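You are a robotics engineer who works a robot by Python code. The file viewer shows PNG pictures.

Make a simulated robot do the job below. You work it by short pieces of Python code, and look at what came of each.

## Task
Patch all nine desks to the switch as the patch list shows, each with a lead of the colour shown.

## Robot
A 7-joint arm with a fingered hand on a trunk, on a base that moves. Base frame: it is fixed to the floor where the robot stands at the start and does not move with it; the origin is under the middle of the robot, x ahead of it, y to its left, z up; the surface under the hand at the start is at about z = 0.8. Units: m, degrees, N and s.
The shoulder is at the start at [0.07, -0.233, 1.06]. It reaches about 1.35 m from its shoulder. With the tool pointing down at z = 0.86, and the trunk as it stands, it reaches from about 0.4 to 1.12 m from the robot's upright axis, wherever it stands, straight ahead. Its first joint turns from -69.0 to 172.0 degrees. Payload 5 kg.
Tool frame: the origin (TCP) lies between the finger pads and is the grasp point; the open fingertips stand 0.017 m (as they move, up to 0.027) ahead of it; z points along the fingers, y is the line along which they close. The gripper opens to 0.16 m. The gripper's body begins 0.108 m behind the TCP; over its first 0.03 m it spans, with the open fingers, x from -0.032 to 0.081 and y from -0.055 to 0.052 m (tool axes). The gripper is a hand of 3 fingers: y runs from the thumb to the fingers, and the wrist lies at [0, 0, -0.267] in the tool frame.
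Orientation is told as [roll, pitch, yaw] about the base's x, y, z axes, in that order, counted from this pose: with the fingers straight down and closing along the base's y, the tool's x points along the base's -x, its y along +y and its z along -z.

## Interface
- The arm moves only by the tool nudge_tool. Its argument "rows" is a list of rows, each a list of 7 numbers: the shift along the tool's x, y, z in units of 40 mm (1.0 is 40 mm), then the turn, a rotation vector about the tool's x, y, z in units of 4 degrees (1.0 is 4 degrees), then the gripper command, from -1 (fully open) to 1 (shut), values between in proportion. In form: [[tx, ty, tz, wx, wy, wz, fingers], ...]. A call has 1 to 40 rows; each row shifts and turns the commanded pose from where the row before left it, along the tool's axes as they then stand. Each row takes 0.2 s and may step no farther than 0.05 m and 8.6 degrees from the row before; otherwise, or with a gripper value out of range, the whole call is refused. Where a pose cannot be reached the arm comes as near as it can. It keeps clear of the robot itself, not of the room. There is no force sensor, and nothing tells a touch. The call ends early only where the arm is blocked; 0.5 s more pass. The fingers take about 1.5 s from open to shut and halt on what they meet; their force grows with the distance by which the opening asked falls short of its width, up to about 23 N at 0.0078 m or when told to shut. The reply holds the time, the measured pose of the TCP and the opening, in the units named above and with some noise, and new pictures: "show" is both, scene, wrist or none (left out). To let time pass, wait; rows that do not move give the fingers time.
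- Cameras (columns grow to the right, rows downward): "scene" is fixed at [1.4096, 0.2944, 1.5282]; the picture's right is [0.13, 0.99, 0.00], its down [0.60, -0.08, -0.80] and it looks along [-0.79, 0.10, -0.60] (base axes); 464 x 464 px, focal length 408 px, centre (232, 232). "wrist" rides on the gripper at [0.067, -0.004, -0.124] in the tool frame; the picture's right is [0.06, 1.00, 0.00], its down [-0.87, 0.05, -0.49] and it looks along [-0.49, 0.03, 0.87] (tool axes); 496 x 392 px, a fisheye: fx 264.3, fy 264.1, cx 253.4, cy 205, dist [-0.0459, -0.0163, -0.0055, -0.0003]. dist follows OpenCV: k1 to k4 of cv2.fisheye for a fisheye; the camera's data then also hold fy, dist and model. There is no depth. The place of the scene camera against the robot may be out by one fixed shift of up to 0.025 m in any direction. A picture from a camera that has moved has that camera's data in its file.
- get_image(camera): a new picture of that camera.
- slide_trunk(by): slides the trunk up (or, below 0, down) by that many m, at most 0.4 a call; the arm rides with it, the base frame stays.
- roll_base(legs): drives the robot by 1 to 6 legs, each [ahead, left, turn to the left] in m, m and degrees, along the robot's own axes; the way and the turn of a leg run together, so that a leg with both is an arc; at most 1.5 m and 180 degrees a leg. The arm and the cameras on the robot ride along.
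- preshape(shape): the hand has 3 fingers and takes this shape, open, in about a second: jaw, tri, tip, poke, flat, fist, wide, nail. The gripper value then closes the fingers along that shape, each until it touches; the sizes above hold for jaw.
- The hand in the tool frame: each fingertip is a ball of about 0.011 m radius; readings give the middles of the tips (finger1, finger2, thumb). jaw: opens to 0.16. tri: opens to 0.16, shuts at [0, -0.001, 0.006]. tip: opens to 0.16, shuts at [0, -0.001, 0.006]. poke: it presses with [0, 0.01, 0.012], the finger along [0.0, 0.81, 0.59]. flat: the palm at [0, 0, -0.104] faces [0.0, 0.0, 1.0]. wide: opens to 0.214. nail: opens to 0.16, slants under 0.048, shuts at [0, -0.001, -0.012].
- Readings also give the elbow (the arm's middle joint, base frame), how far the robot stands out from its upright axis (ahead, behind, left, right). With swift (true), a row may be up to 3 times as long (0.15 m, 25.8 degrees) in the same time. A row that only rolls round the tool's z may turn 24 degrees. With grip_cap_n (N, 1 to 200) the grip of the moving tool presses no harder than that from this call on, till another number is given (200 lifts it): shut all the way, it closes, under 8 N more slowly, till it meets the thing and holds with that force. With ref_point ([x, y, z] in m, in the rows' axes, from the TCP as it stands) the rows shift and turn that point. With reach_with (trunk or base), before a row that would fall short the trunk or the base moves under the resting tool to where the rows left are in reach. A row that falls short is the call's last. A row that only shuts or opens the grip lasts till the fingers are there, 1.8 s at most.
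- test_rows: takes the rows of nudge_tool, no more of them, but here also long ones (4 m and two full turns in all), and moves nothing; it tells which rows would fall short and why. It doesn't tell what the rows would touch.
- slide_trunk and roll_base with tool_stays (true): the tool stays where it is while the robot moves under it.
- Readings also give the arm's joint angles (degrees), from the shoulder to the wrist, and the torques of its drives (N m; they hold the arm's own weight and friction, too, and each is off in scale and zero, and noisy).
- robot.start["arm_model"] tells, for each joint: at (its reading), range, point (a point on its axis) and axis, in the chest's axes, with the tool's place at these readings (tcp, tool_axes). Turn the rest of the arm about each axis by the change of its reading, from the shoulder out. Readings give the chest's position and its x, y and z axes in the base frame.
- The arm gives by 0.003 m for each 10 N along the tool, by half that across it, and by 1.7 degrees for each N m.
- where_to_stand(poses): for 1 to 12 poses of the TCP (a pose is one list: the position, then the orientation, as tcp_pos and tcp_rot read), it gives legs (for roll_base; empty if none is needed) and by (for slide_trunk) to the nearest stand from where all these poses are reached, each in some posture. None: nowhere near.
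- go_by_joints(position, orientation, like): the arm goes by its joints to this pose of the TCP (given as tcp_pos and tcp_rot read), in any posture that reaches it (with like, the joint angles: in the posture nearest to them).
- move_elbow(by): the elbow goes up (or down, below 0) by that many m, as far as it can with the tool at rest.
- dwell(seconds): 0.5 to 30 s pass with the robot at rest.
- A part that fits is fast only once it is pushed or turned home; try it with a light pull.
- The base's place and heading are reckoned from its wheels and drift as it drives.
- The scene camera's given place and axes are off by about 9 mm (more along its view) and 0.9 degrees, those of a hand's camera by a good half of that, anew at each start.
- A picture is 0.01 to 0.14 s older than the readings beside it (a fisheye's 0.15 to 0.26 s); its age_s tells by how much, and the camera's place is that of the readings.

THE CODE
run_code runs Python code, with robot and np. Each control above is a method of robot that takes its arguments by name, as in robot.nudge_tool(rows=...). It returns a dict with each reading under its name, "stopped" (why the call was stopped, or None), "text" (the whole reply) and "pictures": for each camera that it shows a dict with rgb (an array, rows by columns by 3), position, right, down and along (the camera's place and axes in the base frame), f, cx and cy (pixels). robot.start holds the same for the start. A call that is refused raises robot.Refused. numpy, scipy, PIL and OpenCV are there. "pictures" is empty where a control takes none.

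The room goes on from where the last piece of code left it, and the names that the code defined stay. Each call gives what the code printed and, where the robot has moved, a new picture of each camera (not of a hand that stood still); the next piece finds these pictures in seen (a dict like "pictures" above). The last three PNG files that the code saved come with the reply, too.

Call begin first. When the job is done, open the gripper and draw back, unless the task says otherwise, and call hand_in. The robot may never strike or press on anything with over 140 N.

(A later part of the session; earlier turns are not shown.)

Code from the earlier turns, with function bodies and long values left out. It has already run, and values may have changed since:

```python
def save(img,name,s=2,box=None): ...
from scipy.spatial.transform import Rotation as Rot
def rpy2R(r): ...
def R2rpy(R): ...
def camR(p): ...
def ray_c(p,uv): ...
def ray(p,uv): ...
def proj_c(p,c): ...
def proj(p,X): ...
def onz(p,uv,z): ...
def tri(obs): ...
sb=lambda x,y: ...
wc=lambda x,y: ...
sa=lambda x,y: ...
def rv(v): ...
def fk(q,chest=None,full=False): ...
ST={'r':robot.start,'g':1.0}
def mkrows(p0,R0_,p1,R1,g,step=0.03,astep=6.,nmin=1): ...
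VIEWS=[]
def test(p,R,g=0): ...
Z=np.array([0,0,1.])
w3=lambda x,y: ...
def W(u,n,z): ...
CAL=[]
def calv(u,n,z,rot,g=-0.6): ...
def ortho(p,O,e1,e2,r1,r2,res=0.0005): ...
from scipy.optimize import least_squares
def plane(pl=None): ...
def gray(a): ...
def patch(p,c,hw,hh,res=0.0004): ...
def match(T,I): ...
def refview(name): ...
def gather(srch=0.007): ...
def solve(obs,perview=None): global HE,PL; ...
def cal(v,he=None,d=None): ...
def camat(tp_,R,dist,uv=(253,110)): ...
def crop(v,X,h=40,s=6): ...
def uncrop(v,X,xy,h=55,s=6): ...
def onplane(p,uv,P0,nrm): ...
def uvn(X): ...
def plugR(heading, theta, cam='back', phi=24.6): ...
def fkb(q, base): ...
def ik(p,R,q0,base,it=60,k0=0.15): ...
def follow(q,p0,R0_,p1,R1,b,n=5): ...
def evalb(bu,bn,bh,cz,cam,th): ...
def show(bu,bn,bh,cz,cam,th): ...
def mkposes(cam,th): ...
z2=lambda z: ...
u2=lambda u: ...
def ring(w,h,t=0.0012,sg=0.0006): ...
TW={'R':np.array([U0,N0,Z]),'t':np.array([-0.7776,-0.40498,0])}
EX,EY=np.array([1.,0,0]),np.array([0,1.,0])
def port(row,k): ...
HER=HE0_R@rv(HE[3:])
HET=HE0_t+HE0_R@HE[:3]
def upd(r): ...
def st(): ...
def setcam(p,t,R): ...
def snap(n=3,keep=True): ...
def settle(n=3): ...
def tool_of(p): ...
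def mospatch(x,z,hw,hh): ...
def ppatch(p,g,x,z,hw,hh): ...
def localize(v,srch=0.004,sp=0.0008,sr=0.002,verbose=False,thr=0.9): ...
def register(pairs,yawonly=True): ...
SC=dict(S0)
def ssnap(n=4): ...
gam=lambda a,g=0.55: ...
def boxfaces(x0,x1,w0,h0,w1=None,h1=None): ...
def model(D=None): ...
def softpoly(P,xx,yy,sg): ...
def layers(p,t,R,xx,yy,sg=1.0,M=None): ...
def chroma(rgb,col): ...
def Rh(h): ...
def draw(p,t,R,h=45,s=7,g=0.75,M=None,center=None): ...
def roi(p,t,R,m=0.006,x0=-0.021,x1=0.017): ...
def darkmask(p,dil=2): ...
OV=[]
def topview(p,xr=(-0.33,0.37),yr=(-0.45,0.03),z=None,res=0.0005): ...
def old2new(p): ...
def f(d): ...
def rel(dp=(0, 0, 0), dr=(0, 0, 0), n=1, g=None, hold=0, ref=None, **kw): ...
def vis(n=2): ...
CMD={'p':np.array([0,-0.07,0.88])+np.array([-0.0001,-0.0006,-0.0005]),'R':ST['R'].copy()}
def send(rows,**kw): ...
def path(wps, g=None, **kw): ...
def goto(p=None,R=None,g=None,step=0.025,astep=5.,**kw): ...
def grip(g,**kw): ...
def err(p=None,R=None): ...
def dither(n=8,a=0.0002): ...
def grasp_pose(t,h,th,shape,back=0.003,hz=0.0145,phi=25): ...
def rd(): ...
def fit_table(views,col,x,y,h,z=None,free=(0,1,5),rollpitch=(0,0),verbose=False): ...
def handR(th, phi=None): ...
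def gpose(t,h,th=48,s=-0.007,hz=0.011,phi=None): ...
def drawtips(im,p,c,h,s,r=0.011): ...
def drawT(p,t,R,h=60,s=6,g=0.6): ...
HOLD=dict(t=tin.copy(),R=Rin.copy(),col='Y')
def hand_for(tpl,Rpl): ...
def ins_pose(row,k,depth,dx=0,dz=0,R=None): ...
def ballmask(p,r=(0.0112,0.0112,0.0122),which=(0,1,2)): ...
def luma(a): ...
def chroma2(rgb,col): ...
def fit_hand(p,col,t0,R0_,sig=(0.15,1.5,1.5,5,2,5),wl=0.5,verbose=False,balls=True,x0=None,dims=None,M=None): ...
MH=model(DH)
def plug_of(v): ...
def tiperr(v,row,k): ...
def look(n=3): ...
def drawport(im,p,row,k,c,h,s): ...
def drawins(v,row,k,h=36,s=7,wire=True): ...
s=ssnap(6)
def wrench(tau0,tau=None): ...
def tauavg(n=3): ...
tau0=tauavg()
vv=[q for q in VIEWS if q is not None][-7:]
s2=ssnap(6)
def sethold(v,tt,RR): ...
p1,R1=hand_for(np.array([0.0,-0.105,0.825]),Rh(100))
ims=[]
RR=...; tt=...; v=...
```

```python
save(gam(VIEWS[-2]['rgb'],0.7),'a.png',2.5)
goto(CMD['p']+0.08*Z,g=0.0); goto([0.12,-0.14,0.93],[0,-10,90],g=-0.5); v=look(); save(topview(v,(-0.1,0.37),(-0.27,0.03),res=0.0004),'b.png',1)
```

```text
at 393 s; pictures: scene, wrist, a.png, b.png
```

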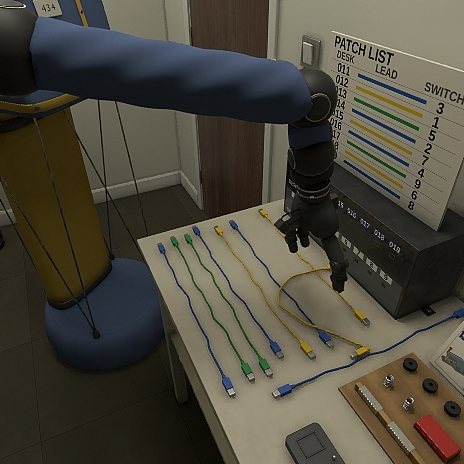

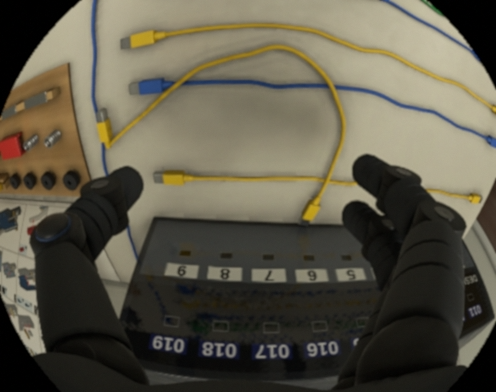

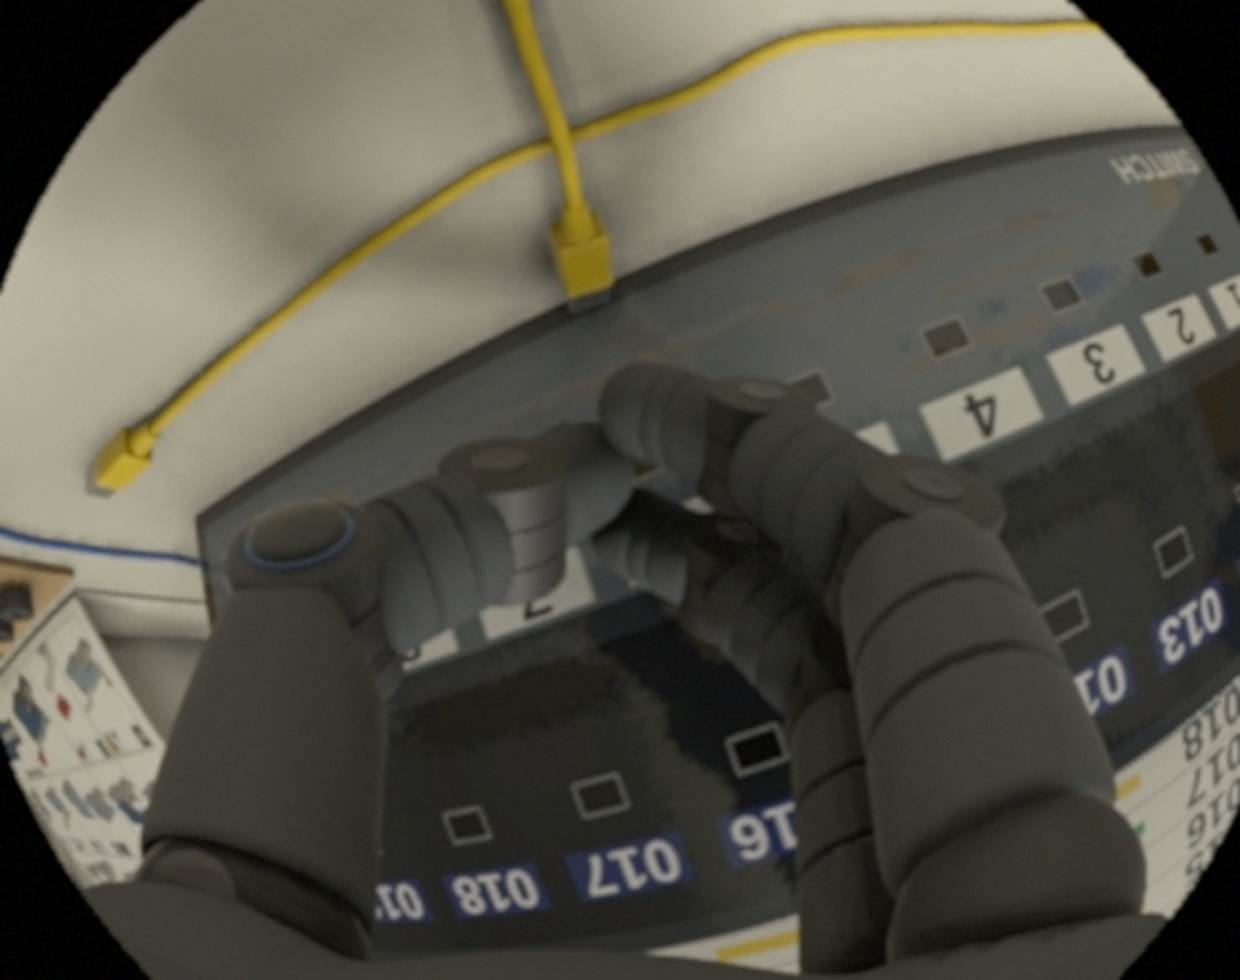

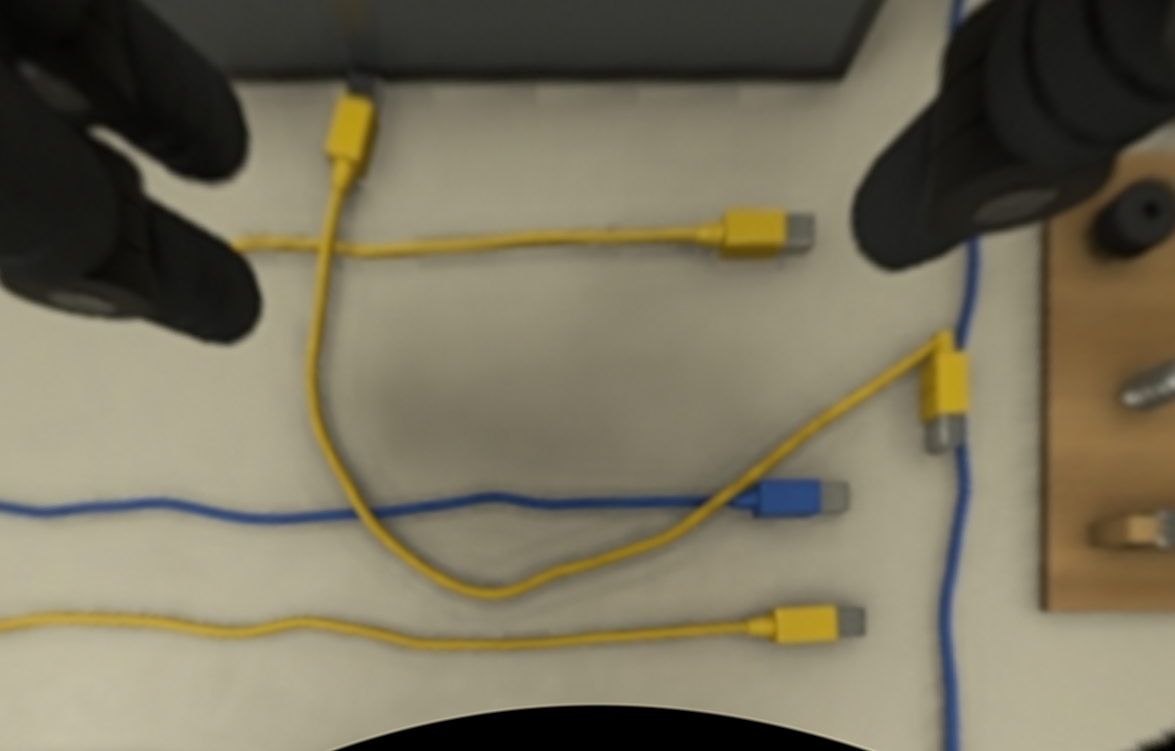

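```python
TZ=0.8008
PC=np.array([0.0082,0.0012,0.005]); PHI=26.5
def gpose(t,h,th=48,s=-0.008,hz=0.011,phi=None):
    R=Rh(h)@handR(th,PHI if phi is None else phi); c=np.array([t[0],t[1],TZ+hz])+s*Rh(h)[:,0]; return c-R@PC,R
def hover(x,y,h,pitch=0,dist=0.19,uv=(246,120),g=0.0,via=True):
    R=rpy2R([0,pitch,h]); d=HER@ray_c(CAL[0],uv)[0]; p=np.array([x,y,TZ])-R@(HET+d*dist); p[2]=max(p[2],0.855)
    return p,R
def press(tau0,Fz,zmin,step=0.001,verbose=False):
    while CMD['p'][2]>zmin:
        F=wrench(tau0)
        if verbose: print('  z %.1f err %.1f F'%(CMD['p'][2]*1000,err()[2]),np.round(F,1))
        if -F[2]>Fz: break
        goto(CMD['p']-step*Z,step=step/2); upd(robot.dwell(seconds=0.5))
    return wrench(tau0)
goto([0.06,-0.085,0.87],[0,-20,80],g=0.3); v=look(); print(v['nf'])
t,R,h,rms=fit_table([v],'Y',0.04,-0.022,75,verbose=True); fit_table([v],'Y',t[0],t[1],h,free=(0,1,3,4,5),verbose=True)
save(draw(v,t,R,50,7),'a.png',1)
```

```text
11
plug Y [ 0.041  -0.0256  0.8057] h 74.8 rms 0.074 rp [0. 0.]
plug Y [ 0.0408 -0.0256  0.8057] h 74.7 rms 0.072 rp [ 4.1 -2.9]
at 395 s; pictures: scene, wrist, a.png
```

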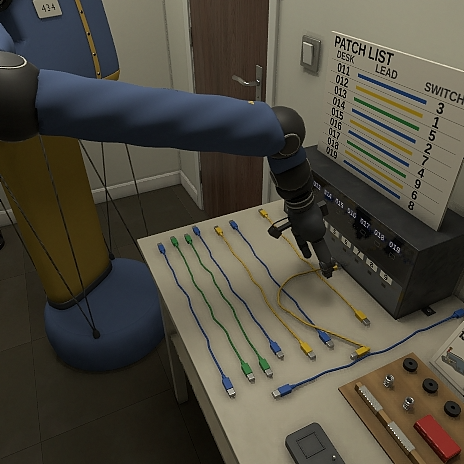

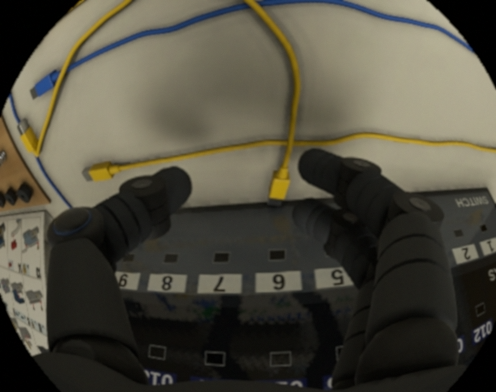

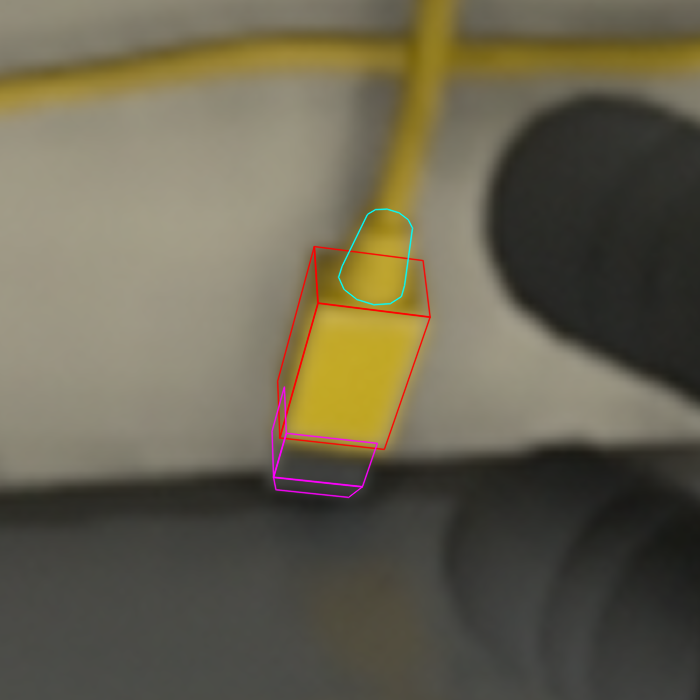

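```python
def handpts(gap=0.012):
    y=gap/2+0.011; P=[]
    for x in(0.015,-0.015):
        P+=[('ball',(x,y,0.006),0.011),('nail',(x-0.005,y+0.002,0.018),0.001),('nail',(x+0.005,y+0.002,0.018),0.001),('dip',(x,y+0.016,-0.013),0.0135),('pip',(x,0.05+y*0.55,-0.049),0.016)]
    P+=[('tball',(0,-y,0.005),0.012),('tnail',(-0.006,-y-0.004,0.018),0.001),('tnail',(0.006,-y-0.004,0.018),0.001),('tdip',(0,-y-0.0137,-0.0165),0.015),('tpip',(0,-0.05-y*0.55,-0.052),0.018)]
    P+=[('palm',(0,yy,-0.135),0.036) for yy in(-0.025,0.025)]+[('cam',(0.068,-0.004,-0.125),0.02),('wrist',(0,0,-0.2),0.05),('wrist',(0,0,-0.267),0.055)]
    return P
def clear(p,R,gap=0.012,verbose=True):
    H=handpts(gap); X=np.array([h[1] for h in H])@R.T+p; r=np.array([h[2] for h in H])
    lo=np.array([-0.239,0,0.8]);hi=np.array([0.239,0.18,1.0]); d=np.linalg.norm(np.maximum(np.maximum(lo-X,X-hi),0),axis=1)-r
    i=d.argmin()
    if verbose: print('box clearance %.1f mm (%s)'%(d[i]*1000,H[i][0]))
    return d[i]
def pick(t,h,col,th=48,s=-0.008,cap=5,g0=0.74,up=0.05):
    pg,Rg=gpose(t,h,th,s); clear(pg,Rg,0.021)
    goto(pg+up*Z,Rg,g=g0); goto(pg+0.012*Z,Rg,step=0.008); tau0=tauavg(2); v=localize(snap())
    t1,R1,d,rms=fit_hand(v,col,t,Rh(h),sig=(1,3,1,1,1,3),verbose=True); im1=draw(v,t1,R1,40,6,M=MH)
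    off=np.array([0,0,0.]) if not v['nf'] else -v['d'][:3]*[1,1,0]*0
    pg,Rg=gpose(t+Rh(h)[:,1]*d[1]/1000,h,th,s)
    goto(pg+0.005*Z,Rg,step=0.003); upd(robot.dwell(seconds=0.5)); F=press(tau0,5,pg[2]-0.003); print('touch',np.round(F,1),'z %.1f'%((ST['p'][2]-pg[2])*1000))
    grip(0.84); upd(robot.dwell(seconds=0.5)); F=press(tau0,9,pg[2]-0.004); print('pressed',np.round(F,1),'z %.1f'%((ST['p'][2]-pg[2])*1000))
    grip(1,grip_cap_n=cap); v=look(); HOLD['col']=col
    tt,RR,d,rms=fit_hand(v,col,t1,Rh(h),sig=(2,3,1.5,5,2,5),verbose=True); sethold(v,tt,RR)
    goto(CMD['p']+0.008*Z,step=0.002); goto(CMD['p']+0.017*Z,step=0.005); v=look()
    tt,RR,d,rms=fit_hand(v,col,*plug_of(v),sig=(2,1.5,1.5,8,3,5),verbose=True); sethold(v,tt,RR); tipsinfo(v)
    save(np.hstack([im1,draw(v,tt,RR,40,6,M=MH),draw(v,tt,None,40,6)]),'a.png',1); return v
def tipsinfo(v): print('tips in plug frame',np.round((v['tips']-HOLD['t'])@HOLD['R']*1000,1).tolist(),'gap',v['gap'])
print(clear(*gpose(t,h,48,-0.008),0.021))
v=pick(t,h,'Y',th=48,s=-0.008)
```

```text
box clearance -1.0 mm (nail)
-0.001
box clearance -1.0 mm (nail)
hand fit [-0.03  0.01  0.74 -0.89  0.18  0.12 -0.61 -2.76] rms 0.23 tip shift [-0.03  0.06  0.67]
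touch [ 0.5  1.9 -5.7] z 4.7
pressed [ 1.1  1.  -9.9] z 3.7
hand fit [ 0.93 -1.86 -0.66 -0.85  0.36 -2.85 -1.02 -1.95] rms 0.24 tip shift [ 0.9  -3.05 -0.81]
hand fit [-3.98  0.32 -0.86 -1.97  6.43  3.19  0.06 -2.86] rms 0.26 tip shift [-4.16  1.59 -3.54]
tips in plug frame [[-5.4, 14.6, 7.6], [7.7, -6.0, 26.2], [-6.0, -18.3, 7.9]] gap 0.0057
at 418 s; pictures: scene, wrist, a.png
```

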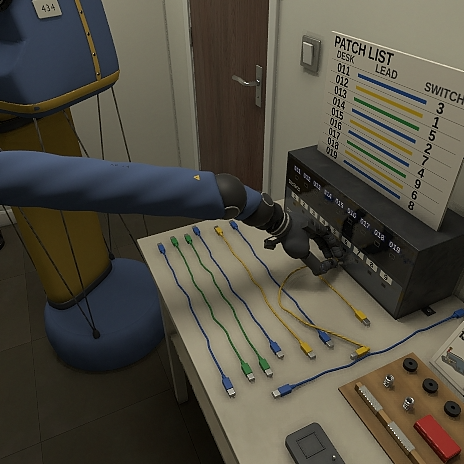

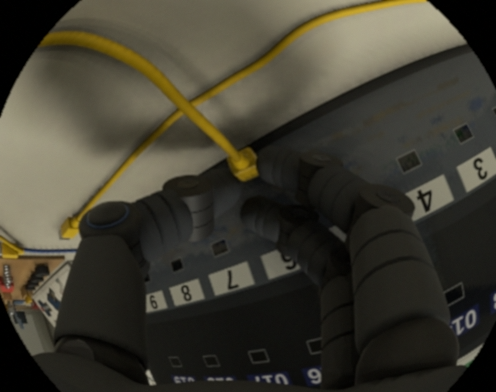

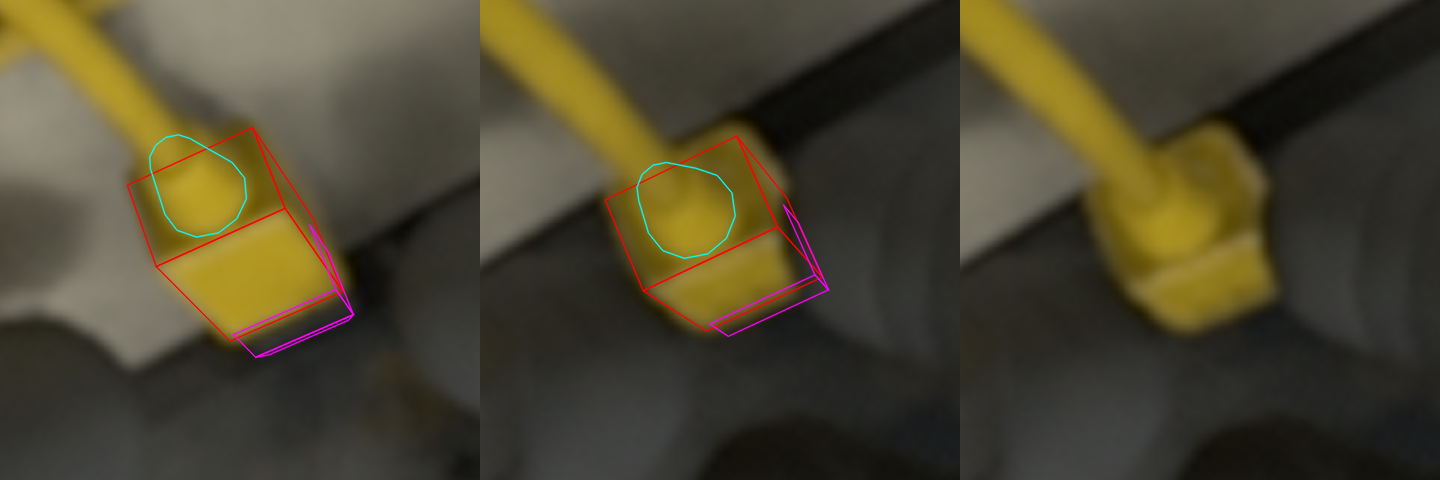

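```python
AN={}
for nm,col,x,y,hh,vw in(('L6a','B',-0.232,-0.169,180,OV[2]),('L5a','Y',-0.225,-0.219,180,OV[2]),('L6b','B',0.215,-0.169,0,OV[0]),('L5b','Y',0.222,-0.219,0,OV[0])):
    AN[nm]=fit_table([vw],col,x,y,hh,verbose=True)
goto(CMD['p']-0.03*EY,step=0.005)
ta,Ra,ha,_=AN['L6a']
wp=[hand_for(np.array([-0.03,-0.10,0.88]),Rh(100)),hand_for(np.array([-0.13,-0.14,0.87]),Rh(145)),hand_for(ta+[0,0,0.04],Rh(ha))]
path([(p,R,0.01,3) for p,R in wp]); v=look(); st()
tt,RR,d,rms=fit_hand(v,'Y',*plug_of(v),sig=(4,1.5,1.5,8,5,5),verbose=True); sethold(v,tt,RR); tipsinfo(v)
t1,R1,d,rms=fit_hand(v,'B',ta,Ra,sig=(1,3,1,1,1,3),verbose=True)
save(np.hstack([draw(v,tt,RR,40,6,M=MH),draw(v,t1,R1,40,6,M=MH)]),'a.png',1)
```

```text
plug B [-0.2314 -0.1697  0.8057] h -178.8 rms 0.030 rp [0. 0.]
plug Y [-0.2246 -0.2199  0.8057] h -179.4 rms 0.028 rp [0. 0.]
plug B [ 0.2136 -0.1699  0.8057] h -1.1 rms 0.024 rp [0. 0.]
plug Y [ 0.2202 -0.2194  0.8057] h 0.1 rms 0.036 rp [0. 0.]
t 428.2 pos [-0.2262 -0.1617  0.8591] rot [ 36.2 -44.9 138.6] gap 0.0057 q [  86   19 -125   73  -53   61  -59] elb [-0.06 -0.49  1.36]
hand fit [ 2.   -0.04  0.08  1.87 -3.53 -0.06  0.08 -3.07] rms 0.21 tip shift [ 1.95 -0.09  1.54]
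tips in plug frame [[-6.9, 14.9, 7.5], [7.3, -5.1, 25.9], [-7.5, -18.0, 8.9]] gap 0.0057
hand fit [-5.07 -0.46  2.15 -0.33 -0.16 -1.58  0.22 -0.48] rms 0.44 tip shift [-5.08 -1.12  2.21]
at 428 s; pictures: scene, wrist, a.png
```

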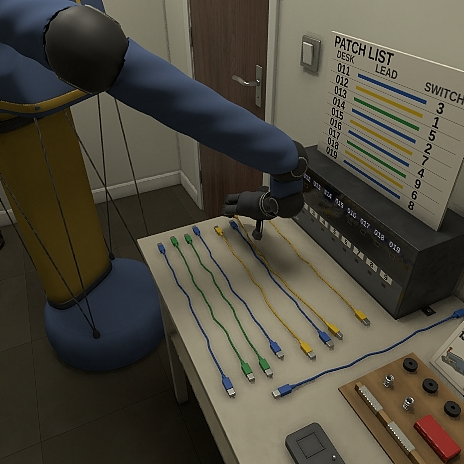

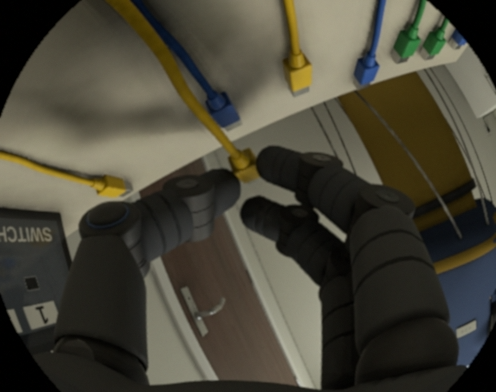

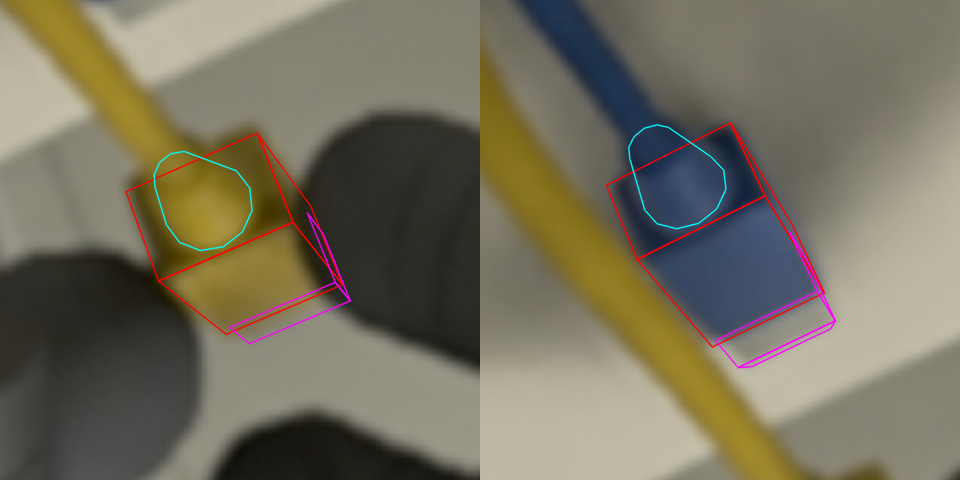

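```python
lat=d[1]/1000*0.6
tA=ta+Ra[:,1]*lat+0.003*Ra[:,0]+0.0098*Z
pA,RA=hand_for(tA,Rh(ha)); goto(pA+0.012*Z,RA,step=0.006); goto(pA+0.003*Z,RA,step=0.003); tau0=tauavg(2); ims=[]
for i in range(8):
    goto(CMD['p']-0.0014*Z,step=0.0005); v=look(2); F=wrench(tau0)
    t0,R0_=plug_of(v); dz=max(0,tA[2]-t0[2])
    print('z %.1f'%((ST['p'][2]-pA[2])*1000),'F',np.round(F,1),np.round(v['tips'][[0,2]]*1000,1).tolist()); ims.append(draw(v,t0,R0_,36,5,M=MH))
    if -F[2]>16: break
save(np.vstack([np.hstack(ims[:4]),np.hstack((ims+ims[-1:]*4)[4:8])]),'a.png',1)
```

```text
z 1.1 F [ 0.8  0.1 -1.6] [[15.2, 14.8, 6.3], [-0.5, -14.0, 3.7]]
z 1.2 F [ 0.7 -0.7 -4.4] [[15.1, 16.1, 7.3], [0.4, -13.1, 4.1]]
z 0.9 F [-0.5  0.2 -4.7] [[15.1, 16.1, 7.3], [0.1, -11.6, 4.2]]
z -0.1 F [-1.1 -0.8 -5.8] [[15.1, 16.1, 7.3], [0.1, -11.6, 4.2]]
z -4.0 F [ 0.2  0.1 -0.3] [[14.6, 14.7, 6.1], [0.0, -12.3, 4.6]]
z -4.4 F [ 0.4 -0.5 -5.3] [[15.1, 12.9, 7.3], [0.6, -12.3, 4.3]]
z -5.1 F [ 1.   0.3 -8.2] [[15.1, 12.9, 7.3], [0.6, -12.3, 4.3]]
z -5.5 F [ -0.8   0.1 -13.9] [[15.1, 12.9, 7.3], [0.3, -10.6, 3.6]]
at 442 s; pictures: scene, wrist, a.png
```

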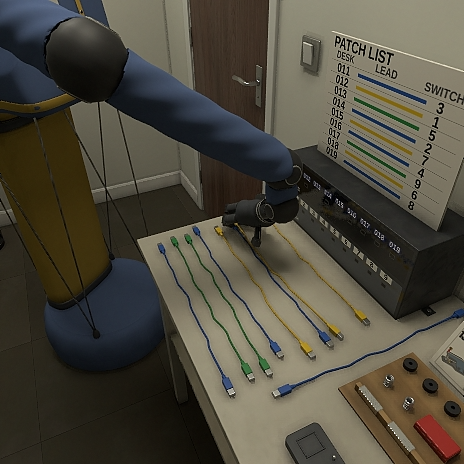

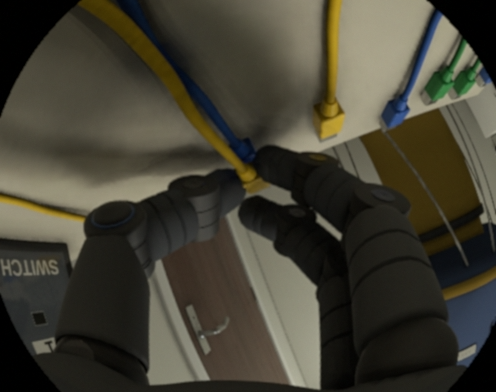

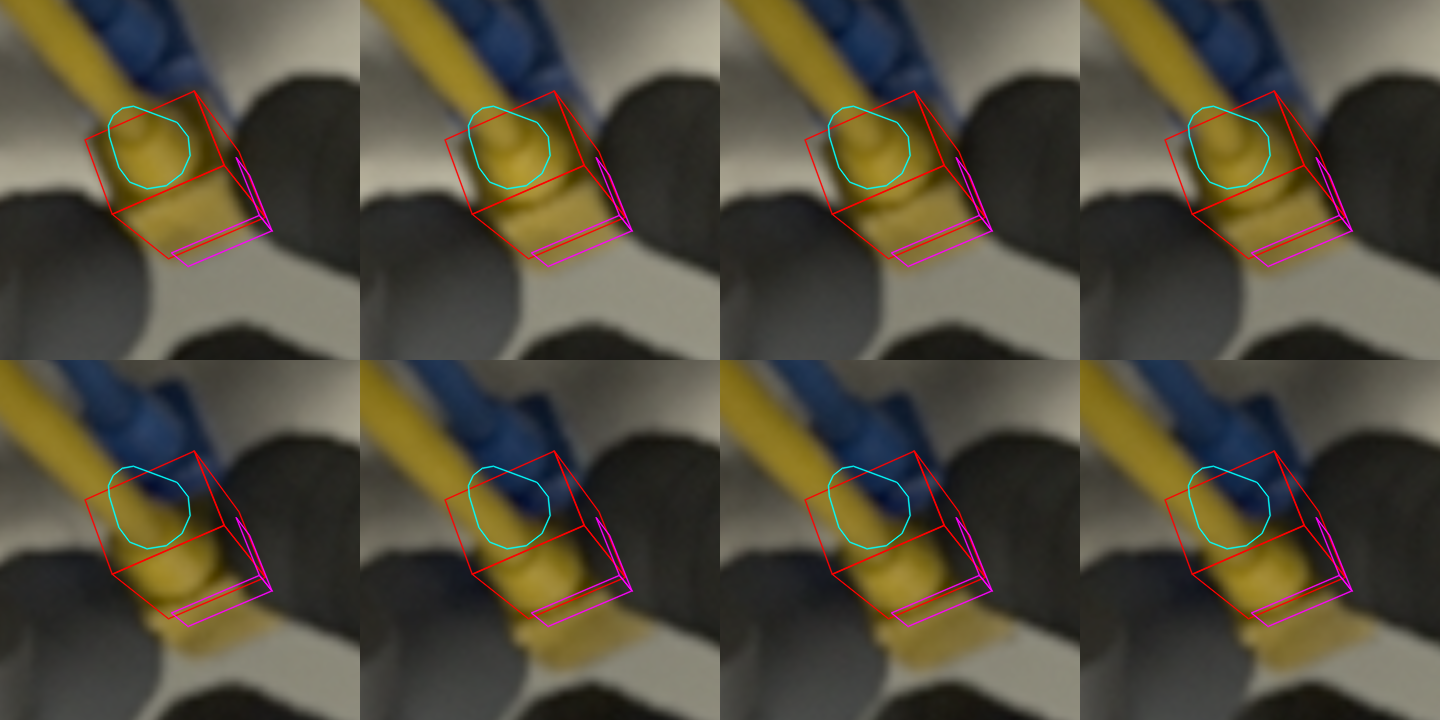

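```python
goto(CMD['p']+0.003*Z,step=0.001); v=look()
t0,R0_=plug_of(v); t0=t0+0.007*Z
tt,RR,d,rms=fit_hand(v,'Y',t0,R0_,sig=(5,3,3,8,5,10),verbose=True); sethold(v,tt,RR); tipsinfo(v); print(tt,np.round(Rot.from_matrix(RR).as_euler('xyz',degrees=True),1))
im1=draw(v,tt,RR,40,6,M=MH)
goto(CMD['p']+0.02*Z,step=0.002); v=look()
tt,RR,d,rms=fit_hand(v,'Y',*plug_of(v),sig=(5,3,3,8,5,10),verbose=True); sethold(v,tt,RR); tipsinfo(v); print(tt,np.round(Rot.from_matrix(RR).as_euler('xyz',degrees=True),1))
save(np.hstack([im1,draw(v,tt,RR,40,6,M=MH),draw(v,tt,None,40,6)]),'a.png',1)
```

```text
hand fit [ 3.65 -0.95 -0.03 -1.72 -0.92 -3.13 -0.6  -2.38] rms 0.20 tip shift [ 3.61 -2.24  0.37]
tips in plug frame [[-10.6, 14.4, 0.3], [4.3, -6.2, 17.9], [-9.9, -14.3, 2.5]] gap 0.0001
[-0.2382 -0.1669  0.8174] [ -1.8  -0.8 177.8]
hand fit [ 6.    0.06 -2.31  0.84  0.    4.55  1.43 -1.51] rms 0.24 tip shift [ 5.92  1.95 -2.3 ]
tips in plug frame [[-16.3, 14.8, 2.7], [-3.0, -7.4, 20.2], [-17.4, -14.5, 3.8]] gap 0.0015
[-0.2443 -0.1682  0.8337] [  -1.1   -0.5 -177.6]
at 447 s; pictures: scene, wrist, a.png
```

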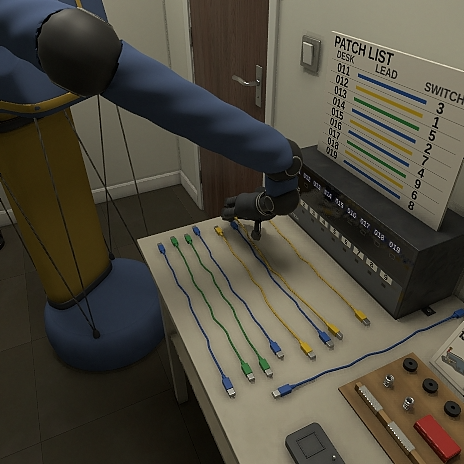

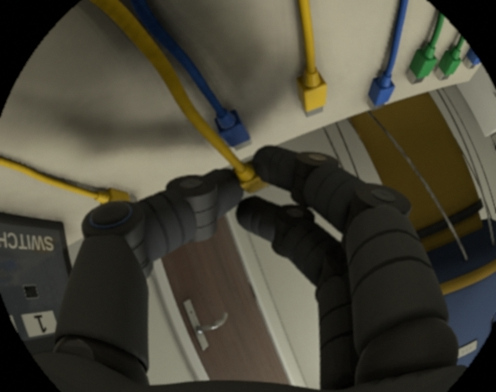

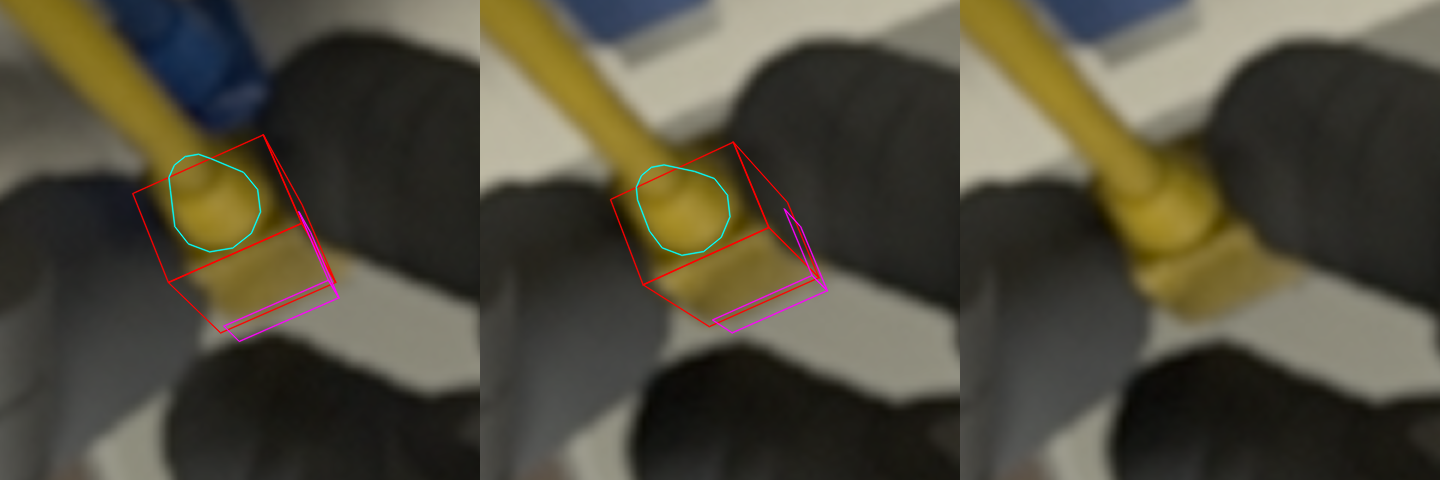

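```python
ims=[]
for cap in (8,12,17):
    grip(1,grip_cap_n=cap); v=settle(); tt,RR,d,rms=fit_hand(v,'Y',*plug_of(v),sig=(3,1.5,3,15,4,5),verbose=True); ims.append(draw(v,plug_of(v)[0],None,30,7,0.6))
    print(cap,np.round(v['tips']*1000,1).tolist(),np.round((v['tips']-HOLD['t'])@HOLD['R']*1000,1).tolist())
    if abs(d[3])>7 or abs(d[5])>8: break
save(np.hstack(ims),'a.png',1)
```

```text
hand fit [ 0.99  0.07 -0.4  -1.25 -0.3  -0.04  1.1  -1.56] rms 0.22 tip shift [ 0.99  0.05 -0.28]
8 [[15.2, 12.6, 6.7], [-15.1, 4.2, 5.0], [0.6, -12.5, 4.0]] [[-16.4, 14.6, 2.1], [-3.0, -7.4, 20.2], [-17.4, -14.5, 3.8]]
hand fit [ 0.2  -0.3   0.   -4.18  0.2  -3.5   0.2  -2.36] rms 0.19 tip shift [ 0.16 -1.75 -0.03]
12 [[15.2, 12.6, 6.7], [-15.0, 3.8, 5.5], [0.6, -10.2, 4.3]] [[-16.4, 14.6, 2.1], [-2.8, -7.7, 19.7], [-16.5, -12.5, 4.5]]
hand fit [ 0.31  0.62  0.21 -2.57 -1.37 -0.72  0.37 -2.09] rms 0.20 tip shift [0.3  0.33 0.79]
17 [[15.2, 12.6, 6.7], [-14.5, 3.1, 3.3], [0.6, -10.2, 4.3]] [[-16.4, 14.6, 2.1], [-5.0, -8.1, 20.5], [-16.5, -12.5, 4.5]]
at 450 s; pictures: scene, wrist, a.png
```

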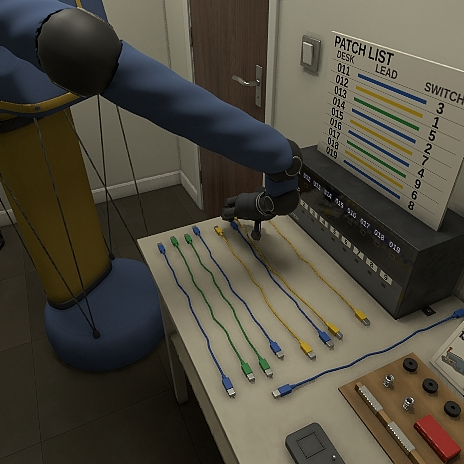

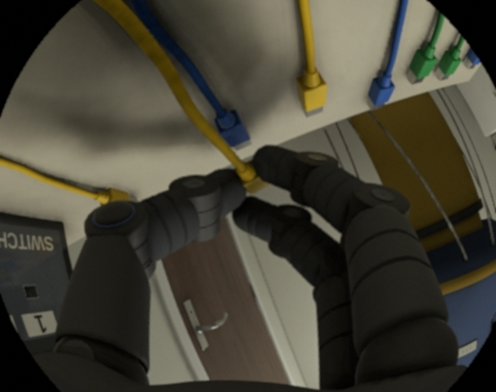

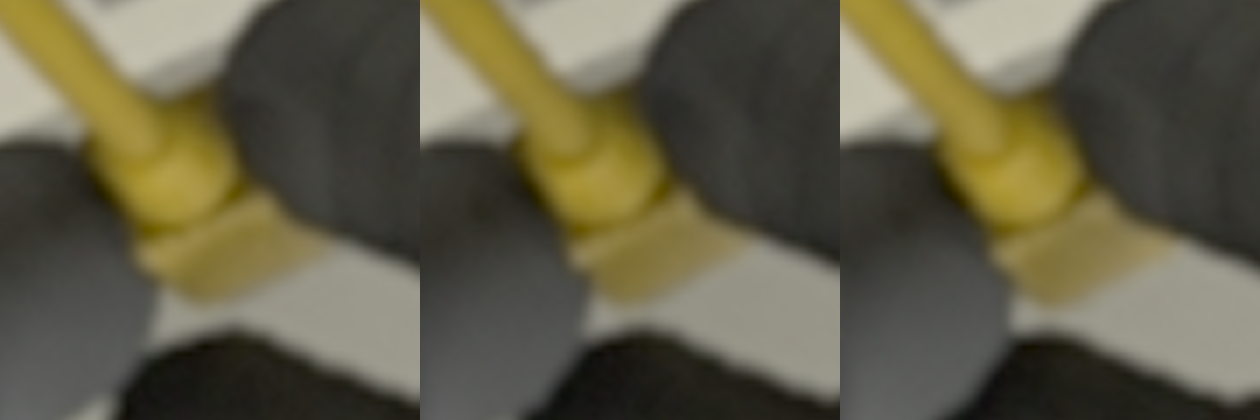

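```python
tt,RR,d,rms=fit_hand(v,'Y',*plug_of(v),sig=(1,1.5,3,5,4,5),verbose=True); sethold(v,tt,RR)
wp=[hand_for(np.array([-0.2,-0.17,0.92]),Rh(175)),hand_for(np.array([-0.05,-0.2,1.12]),Rh(130)),hand_for(np.array([0.08,-0.22,1.25]),Rh(90)),hand_for(np.array([0.15,-0.25,1.35]),Rh(70))]
path([(p,R,0.01,3) for p,R in wp]); upd(robot.dwell(seconds=2)); st()
tc=SC['position']+0.27*ray(SC,(290,250))[0]; print(tc)
pc_,Rc_=hand_for(tc,Rh(55)); r=robot.test_rows(rows=mkrows(CMD['p'],CMD['R'],pc_,Rc_,1,0.05,10)); print(r['text'])
```

```text
hand fit [ 0.04  0.55  0.29 -1.54 -1.3  -0.98  0.34 -1.99] rms 0.19 tip shift [0.03 0.15 0.84]
t 466.2 pos [ 0.1467 -0.2699  1.3648] rot [ 32.2 -40.4  29.8] gap 0.0002 q [105  65 -87 103 -54   5  40] elb [-0.07 -0.92  1.49]
[ 0.4836 -0.4376  1.3583]
every row is in reach
fingertips at the last pose, as now bent (base frame): [[1.18, 0.358, 1.364], [1.206, 0.363, 1.381], [1.207, 0.351, 1.365]]
at 466 s; pictures: scene, wrist
```

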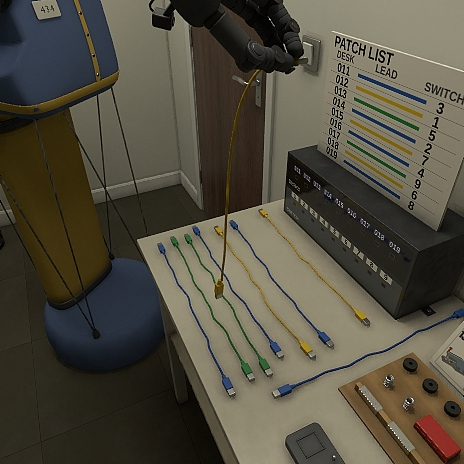

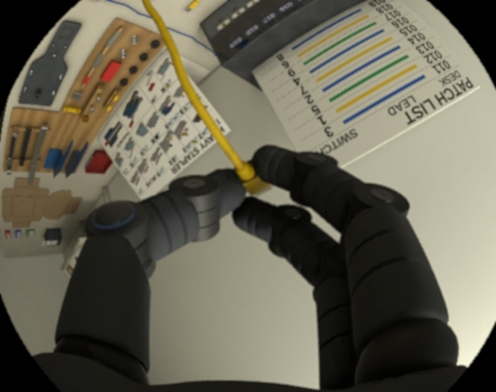

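```python
tc=SC['position']+0.30*ray(SC,(370,250))[0]; print(tc)
SV=[]
for Rp in (Rh(60),Rh(20),Rh(-10),Rh(30)@rv([0,np.radians(-45),0])):
    pc_,Rc_=hand_for(tc,Rp)
    r=robot.test_rows(rows=mkrows(CMD['p'],CMD['R'],pc_,Rc_,1,0.05,10))
    if 'every row' not in r['text']: print(r['text']); continue
    goto(pc_,Rc_,step=0.012,astep=3); upd(robot.dwell(seconds=1.5)); s=ssnap(6); s['w']=snap(); SV.append(s); st()
ims=[draw(s,plug_of(s['w'])[0],None,55,6,0.7) for s in SV]
save(np.vstack([np.hstack(ims[:2]),np.hstack((ims+ims)[2:4])]),'a.png',1)
```

```text
[ 0.4965 -0.3795  1.3476]
t 477.9 pos [ 0.4902 -0.3998  1.3628] rot [ 32.1 -40.7  19.9] gap 0.0002 q [106  52 -94  48 -56  24  11] elb [-0.04 -0.81  1.51]
t 484.0 pos [ 0.4769 -0.3936  1.3605] rot [ 32.6 -40.2 -20.4] gap 0.0002 q [104  55 -90  70 -58 -18  54] elb [-0.04 -0.83  1.5 ]
t 488.0 pos [ 0.475  -0.3858  1.3616] rot [ 32.8 -40.  -50.6] gap 0.0002 q [105  43 -92  62 -74 -37  86] elb [-0.03 -0.72  1.53]
t 495.3 pos [ 0.4777 -0.3973  1.3472] rot [ 99.8 -60.4 -65.5] gap 0.0002 q [  96   66 -111   85   19  -23   31] elb [-0.07 -0.93  1.43]
at 495 s; pictures: scene, wrist, a.png
```

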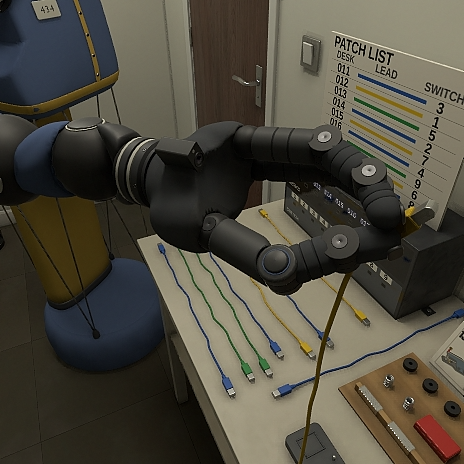

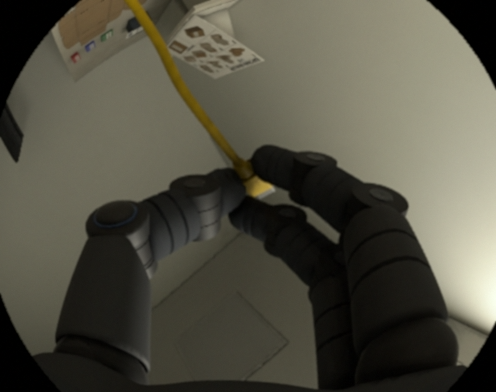

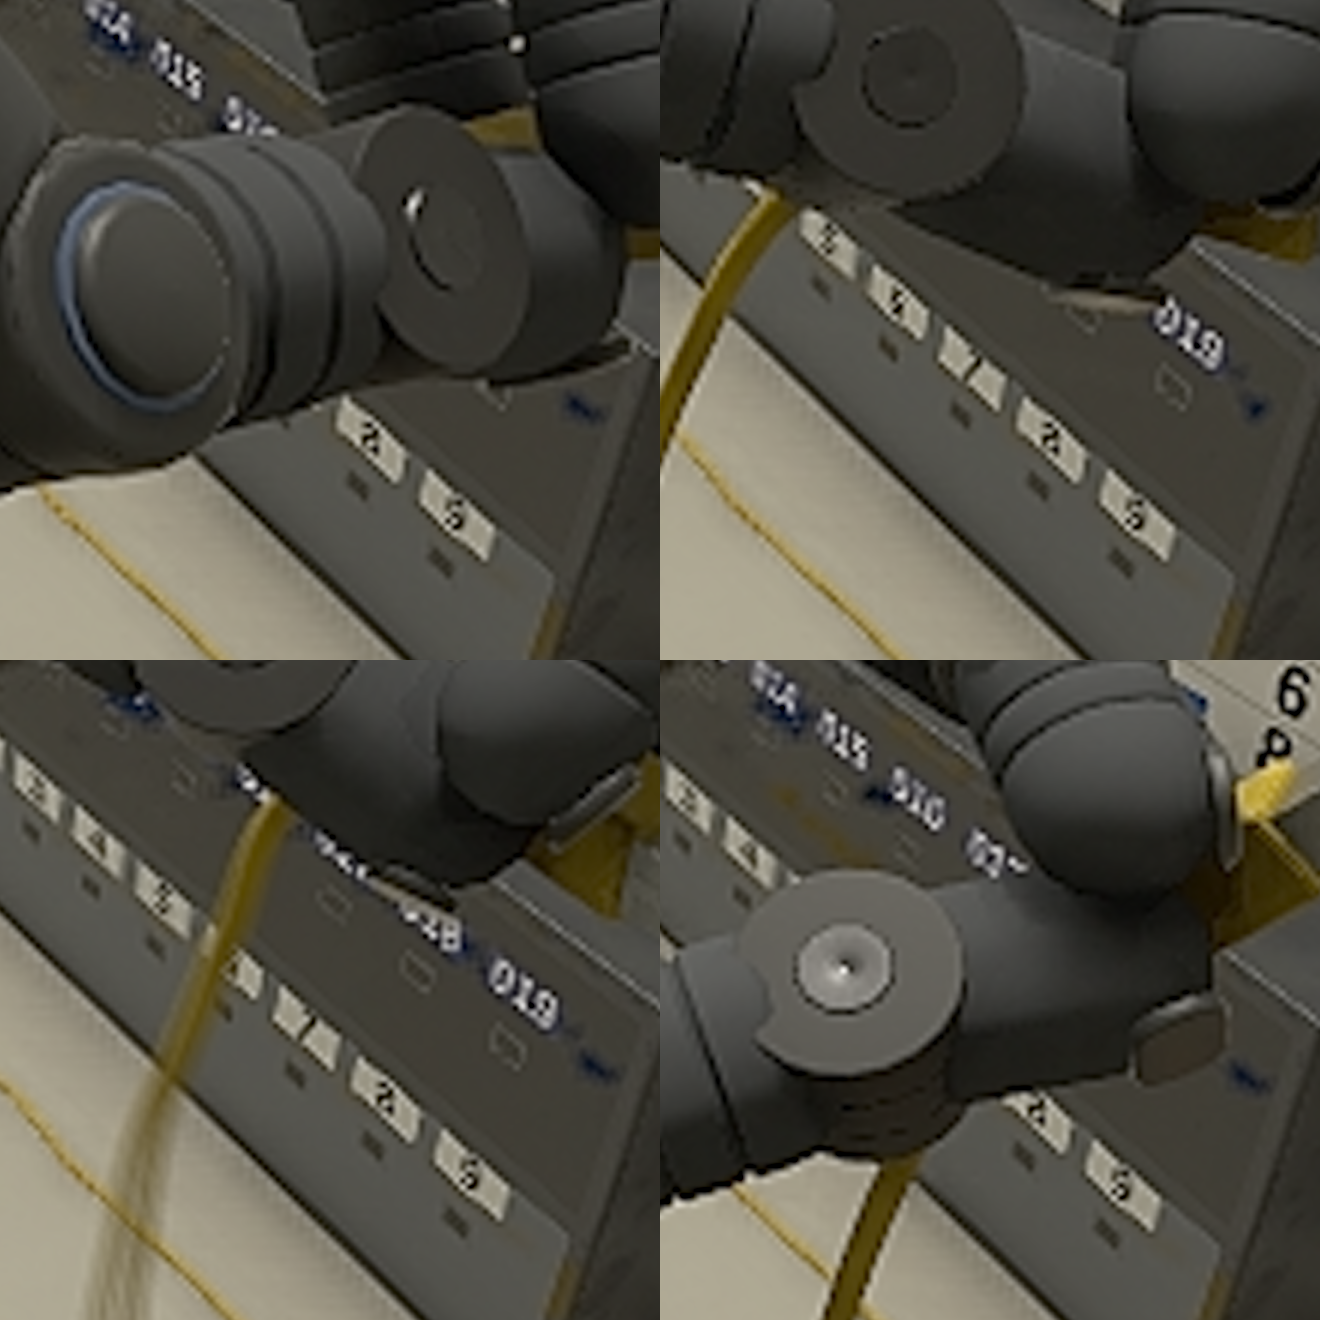

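```python
pts=[((-0.2385,0,0.8015),sa(72,955)),((0.238,0,0.8015),sa(635,1497)),((-0.2385,0,0.9975),sa(92,660)),((0.238,0,0.9978),sa(748,1157)),
 (port('d',1),sa(134,787)),(port('d',9),sa(609,1180)),(port('d',8),sa(536,1116)),(port('s',9),sa(567,1327)),(port('s',5),sa(317,1096)),(port('s',2),sa(166,957)),
 (AN['L6a'][0]+0.003*Z,sb(416,143)),(AN['L5a'][0]+0.003*Z,sb(356,166)),(AN['L6b'][0]+0.003*Z,sb(779,589)),(AN['L5b'][0]+0.003*Z,sb(705,629)),((-0.2955,-0.429,0.8),sb(29,200))]
Xs=np.array([p[0] for p in pts],float); uvs=np.array([p[1] for p in pts])-0.4
t0s=SC['position'].copy(); R0s=camR(SC)
f=lambda d:np.r_[(proj_c(SC,(Xs-t0s-d[:3])@(rv(d[3:])@R0s))-uvs).ravel(),d[:3]/0.05]
s_=least_squares(f,np.zeros(6),loss='soft_l1',f_scale=0.5,x_scale=1e-3); print(s_.x[:3]*1000,np.degrees(s_.x[3:]),np.round(s_.fun[:-3].reshape(-1,2),1).tolist())
setcam(SC,t0s+s_.x[:3],rv(s_.x[3:])@R0s)
for s in SV: setcam(s,SC['position'],camR(SC))
ims=[draw(s,plug_of(s['w'])[0],None,45,7,0.7) for s in SV]
save(np.vstack([np.hstack(ims[:2]),np.hstack((ims+ims)[2:4])]),'a.png',1)
ims=[draw(s,*plug_of(s['w']),45,7,0.7) for s in SV]
save(np.vstack([np.hstack(ims[:2]),np.hstack((ims+ims)[2:4])]),'b.png',1)
```

```text
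[-18.6264  -2.3297 -31.3952] [-1.0854  0.5378  0.3009] [[-0.7, 0.0], [-1.1, 0.6], [-0.8, -0.3], [-1.0, -0.9], [-0.0, 0.2], [0.5, -0.3], [-0.0, 0.2], [0.6, 0.0], [0.1, 0.1], [0.3, 0.5], [0.0, -0.7], [-0.0, -0.5], [0.1, -0.0], [0.2, 0.9], [3.2, -0.1]]
at 495 s; pictures: a.png, b.png
```

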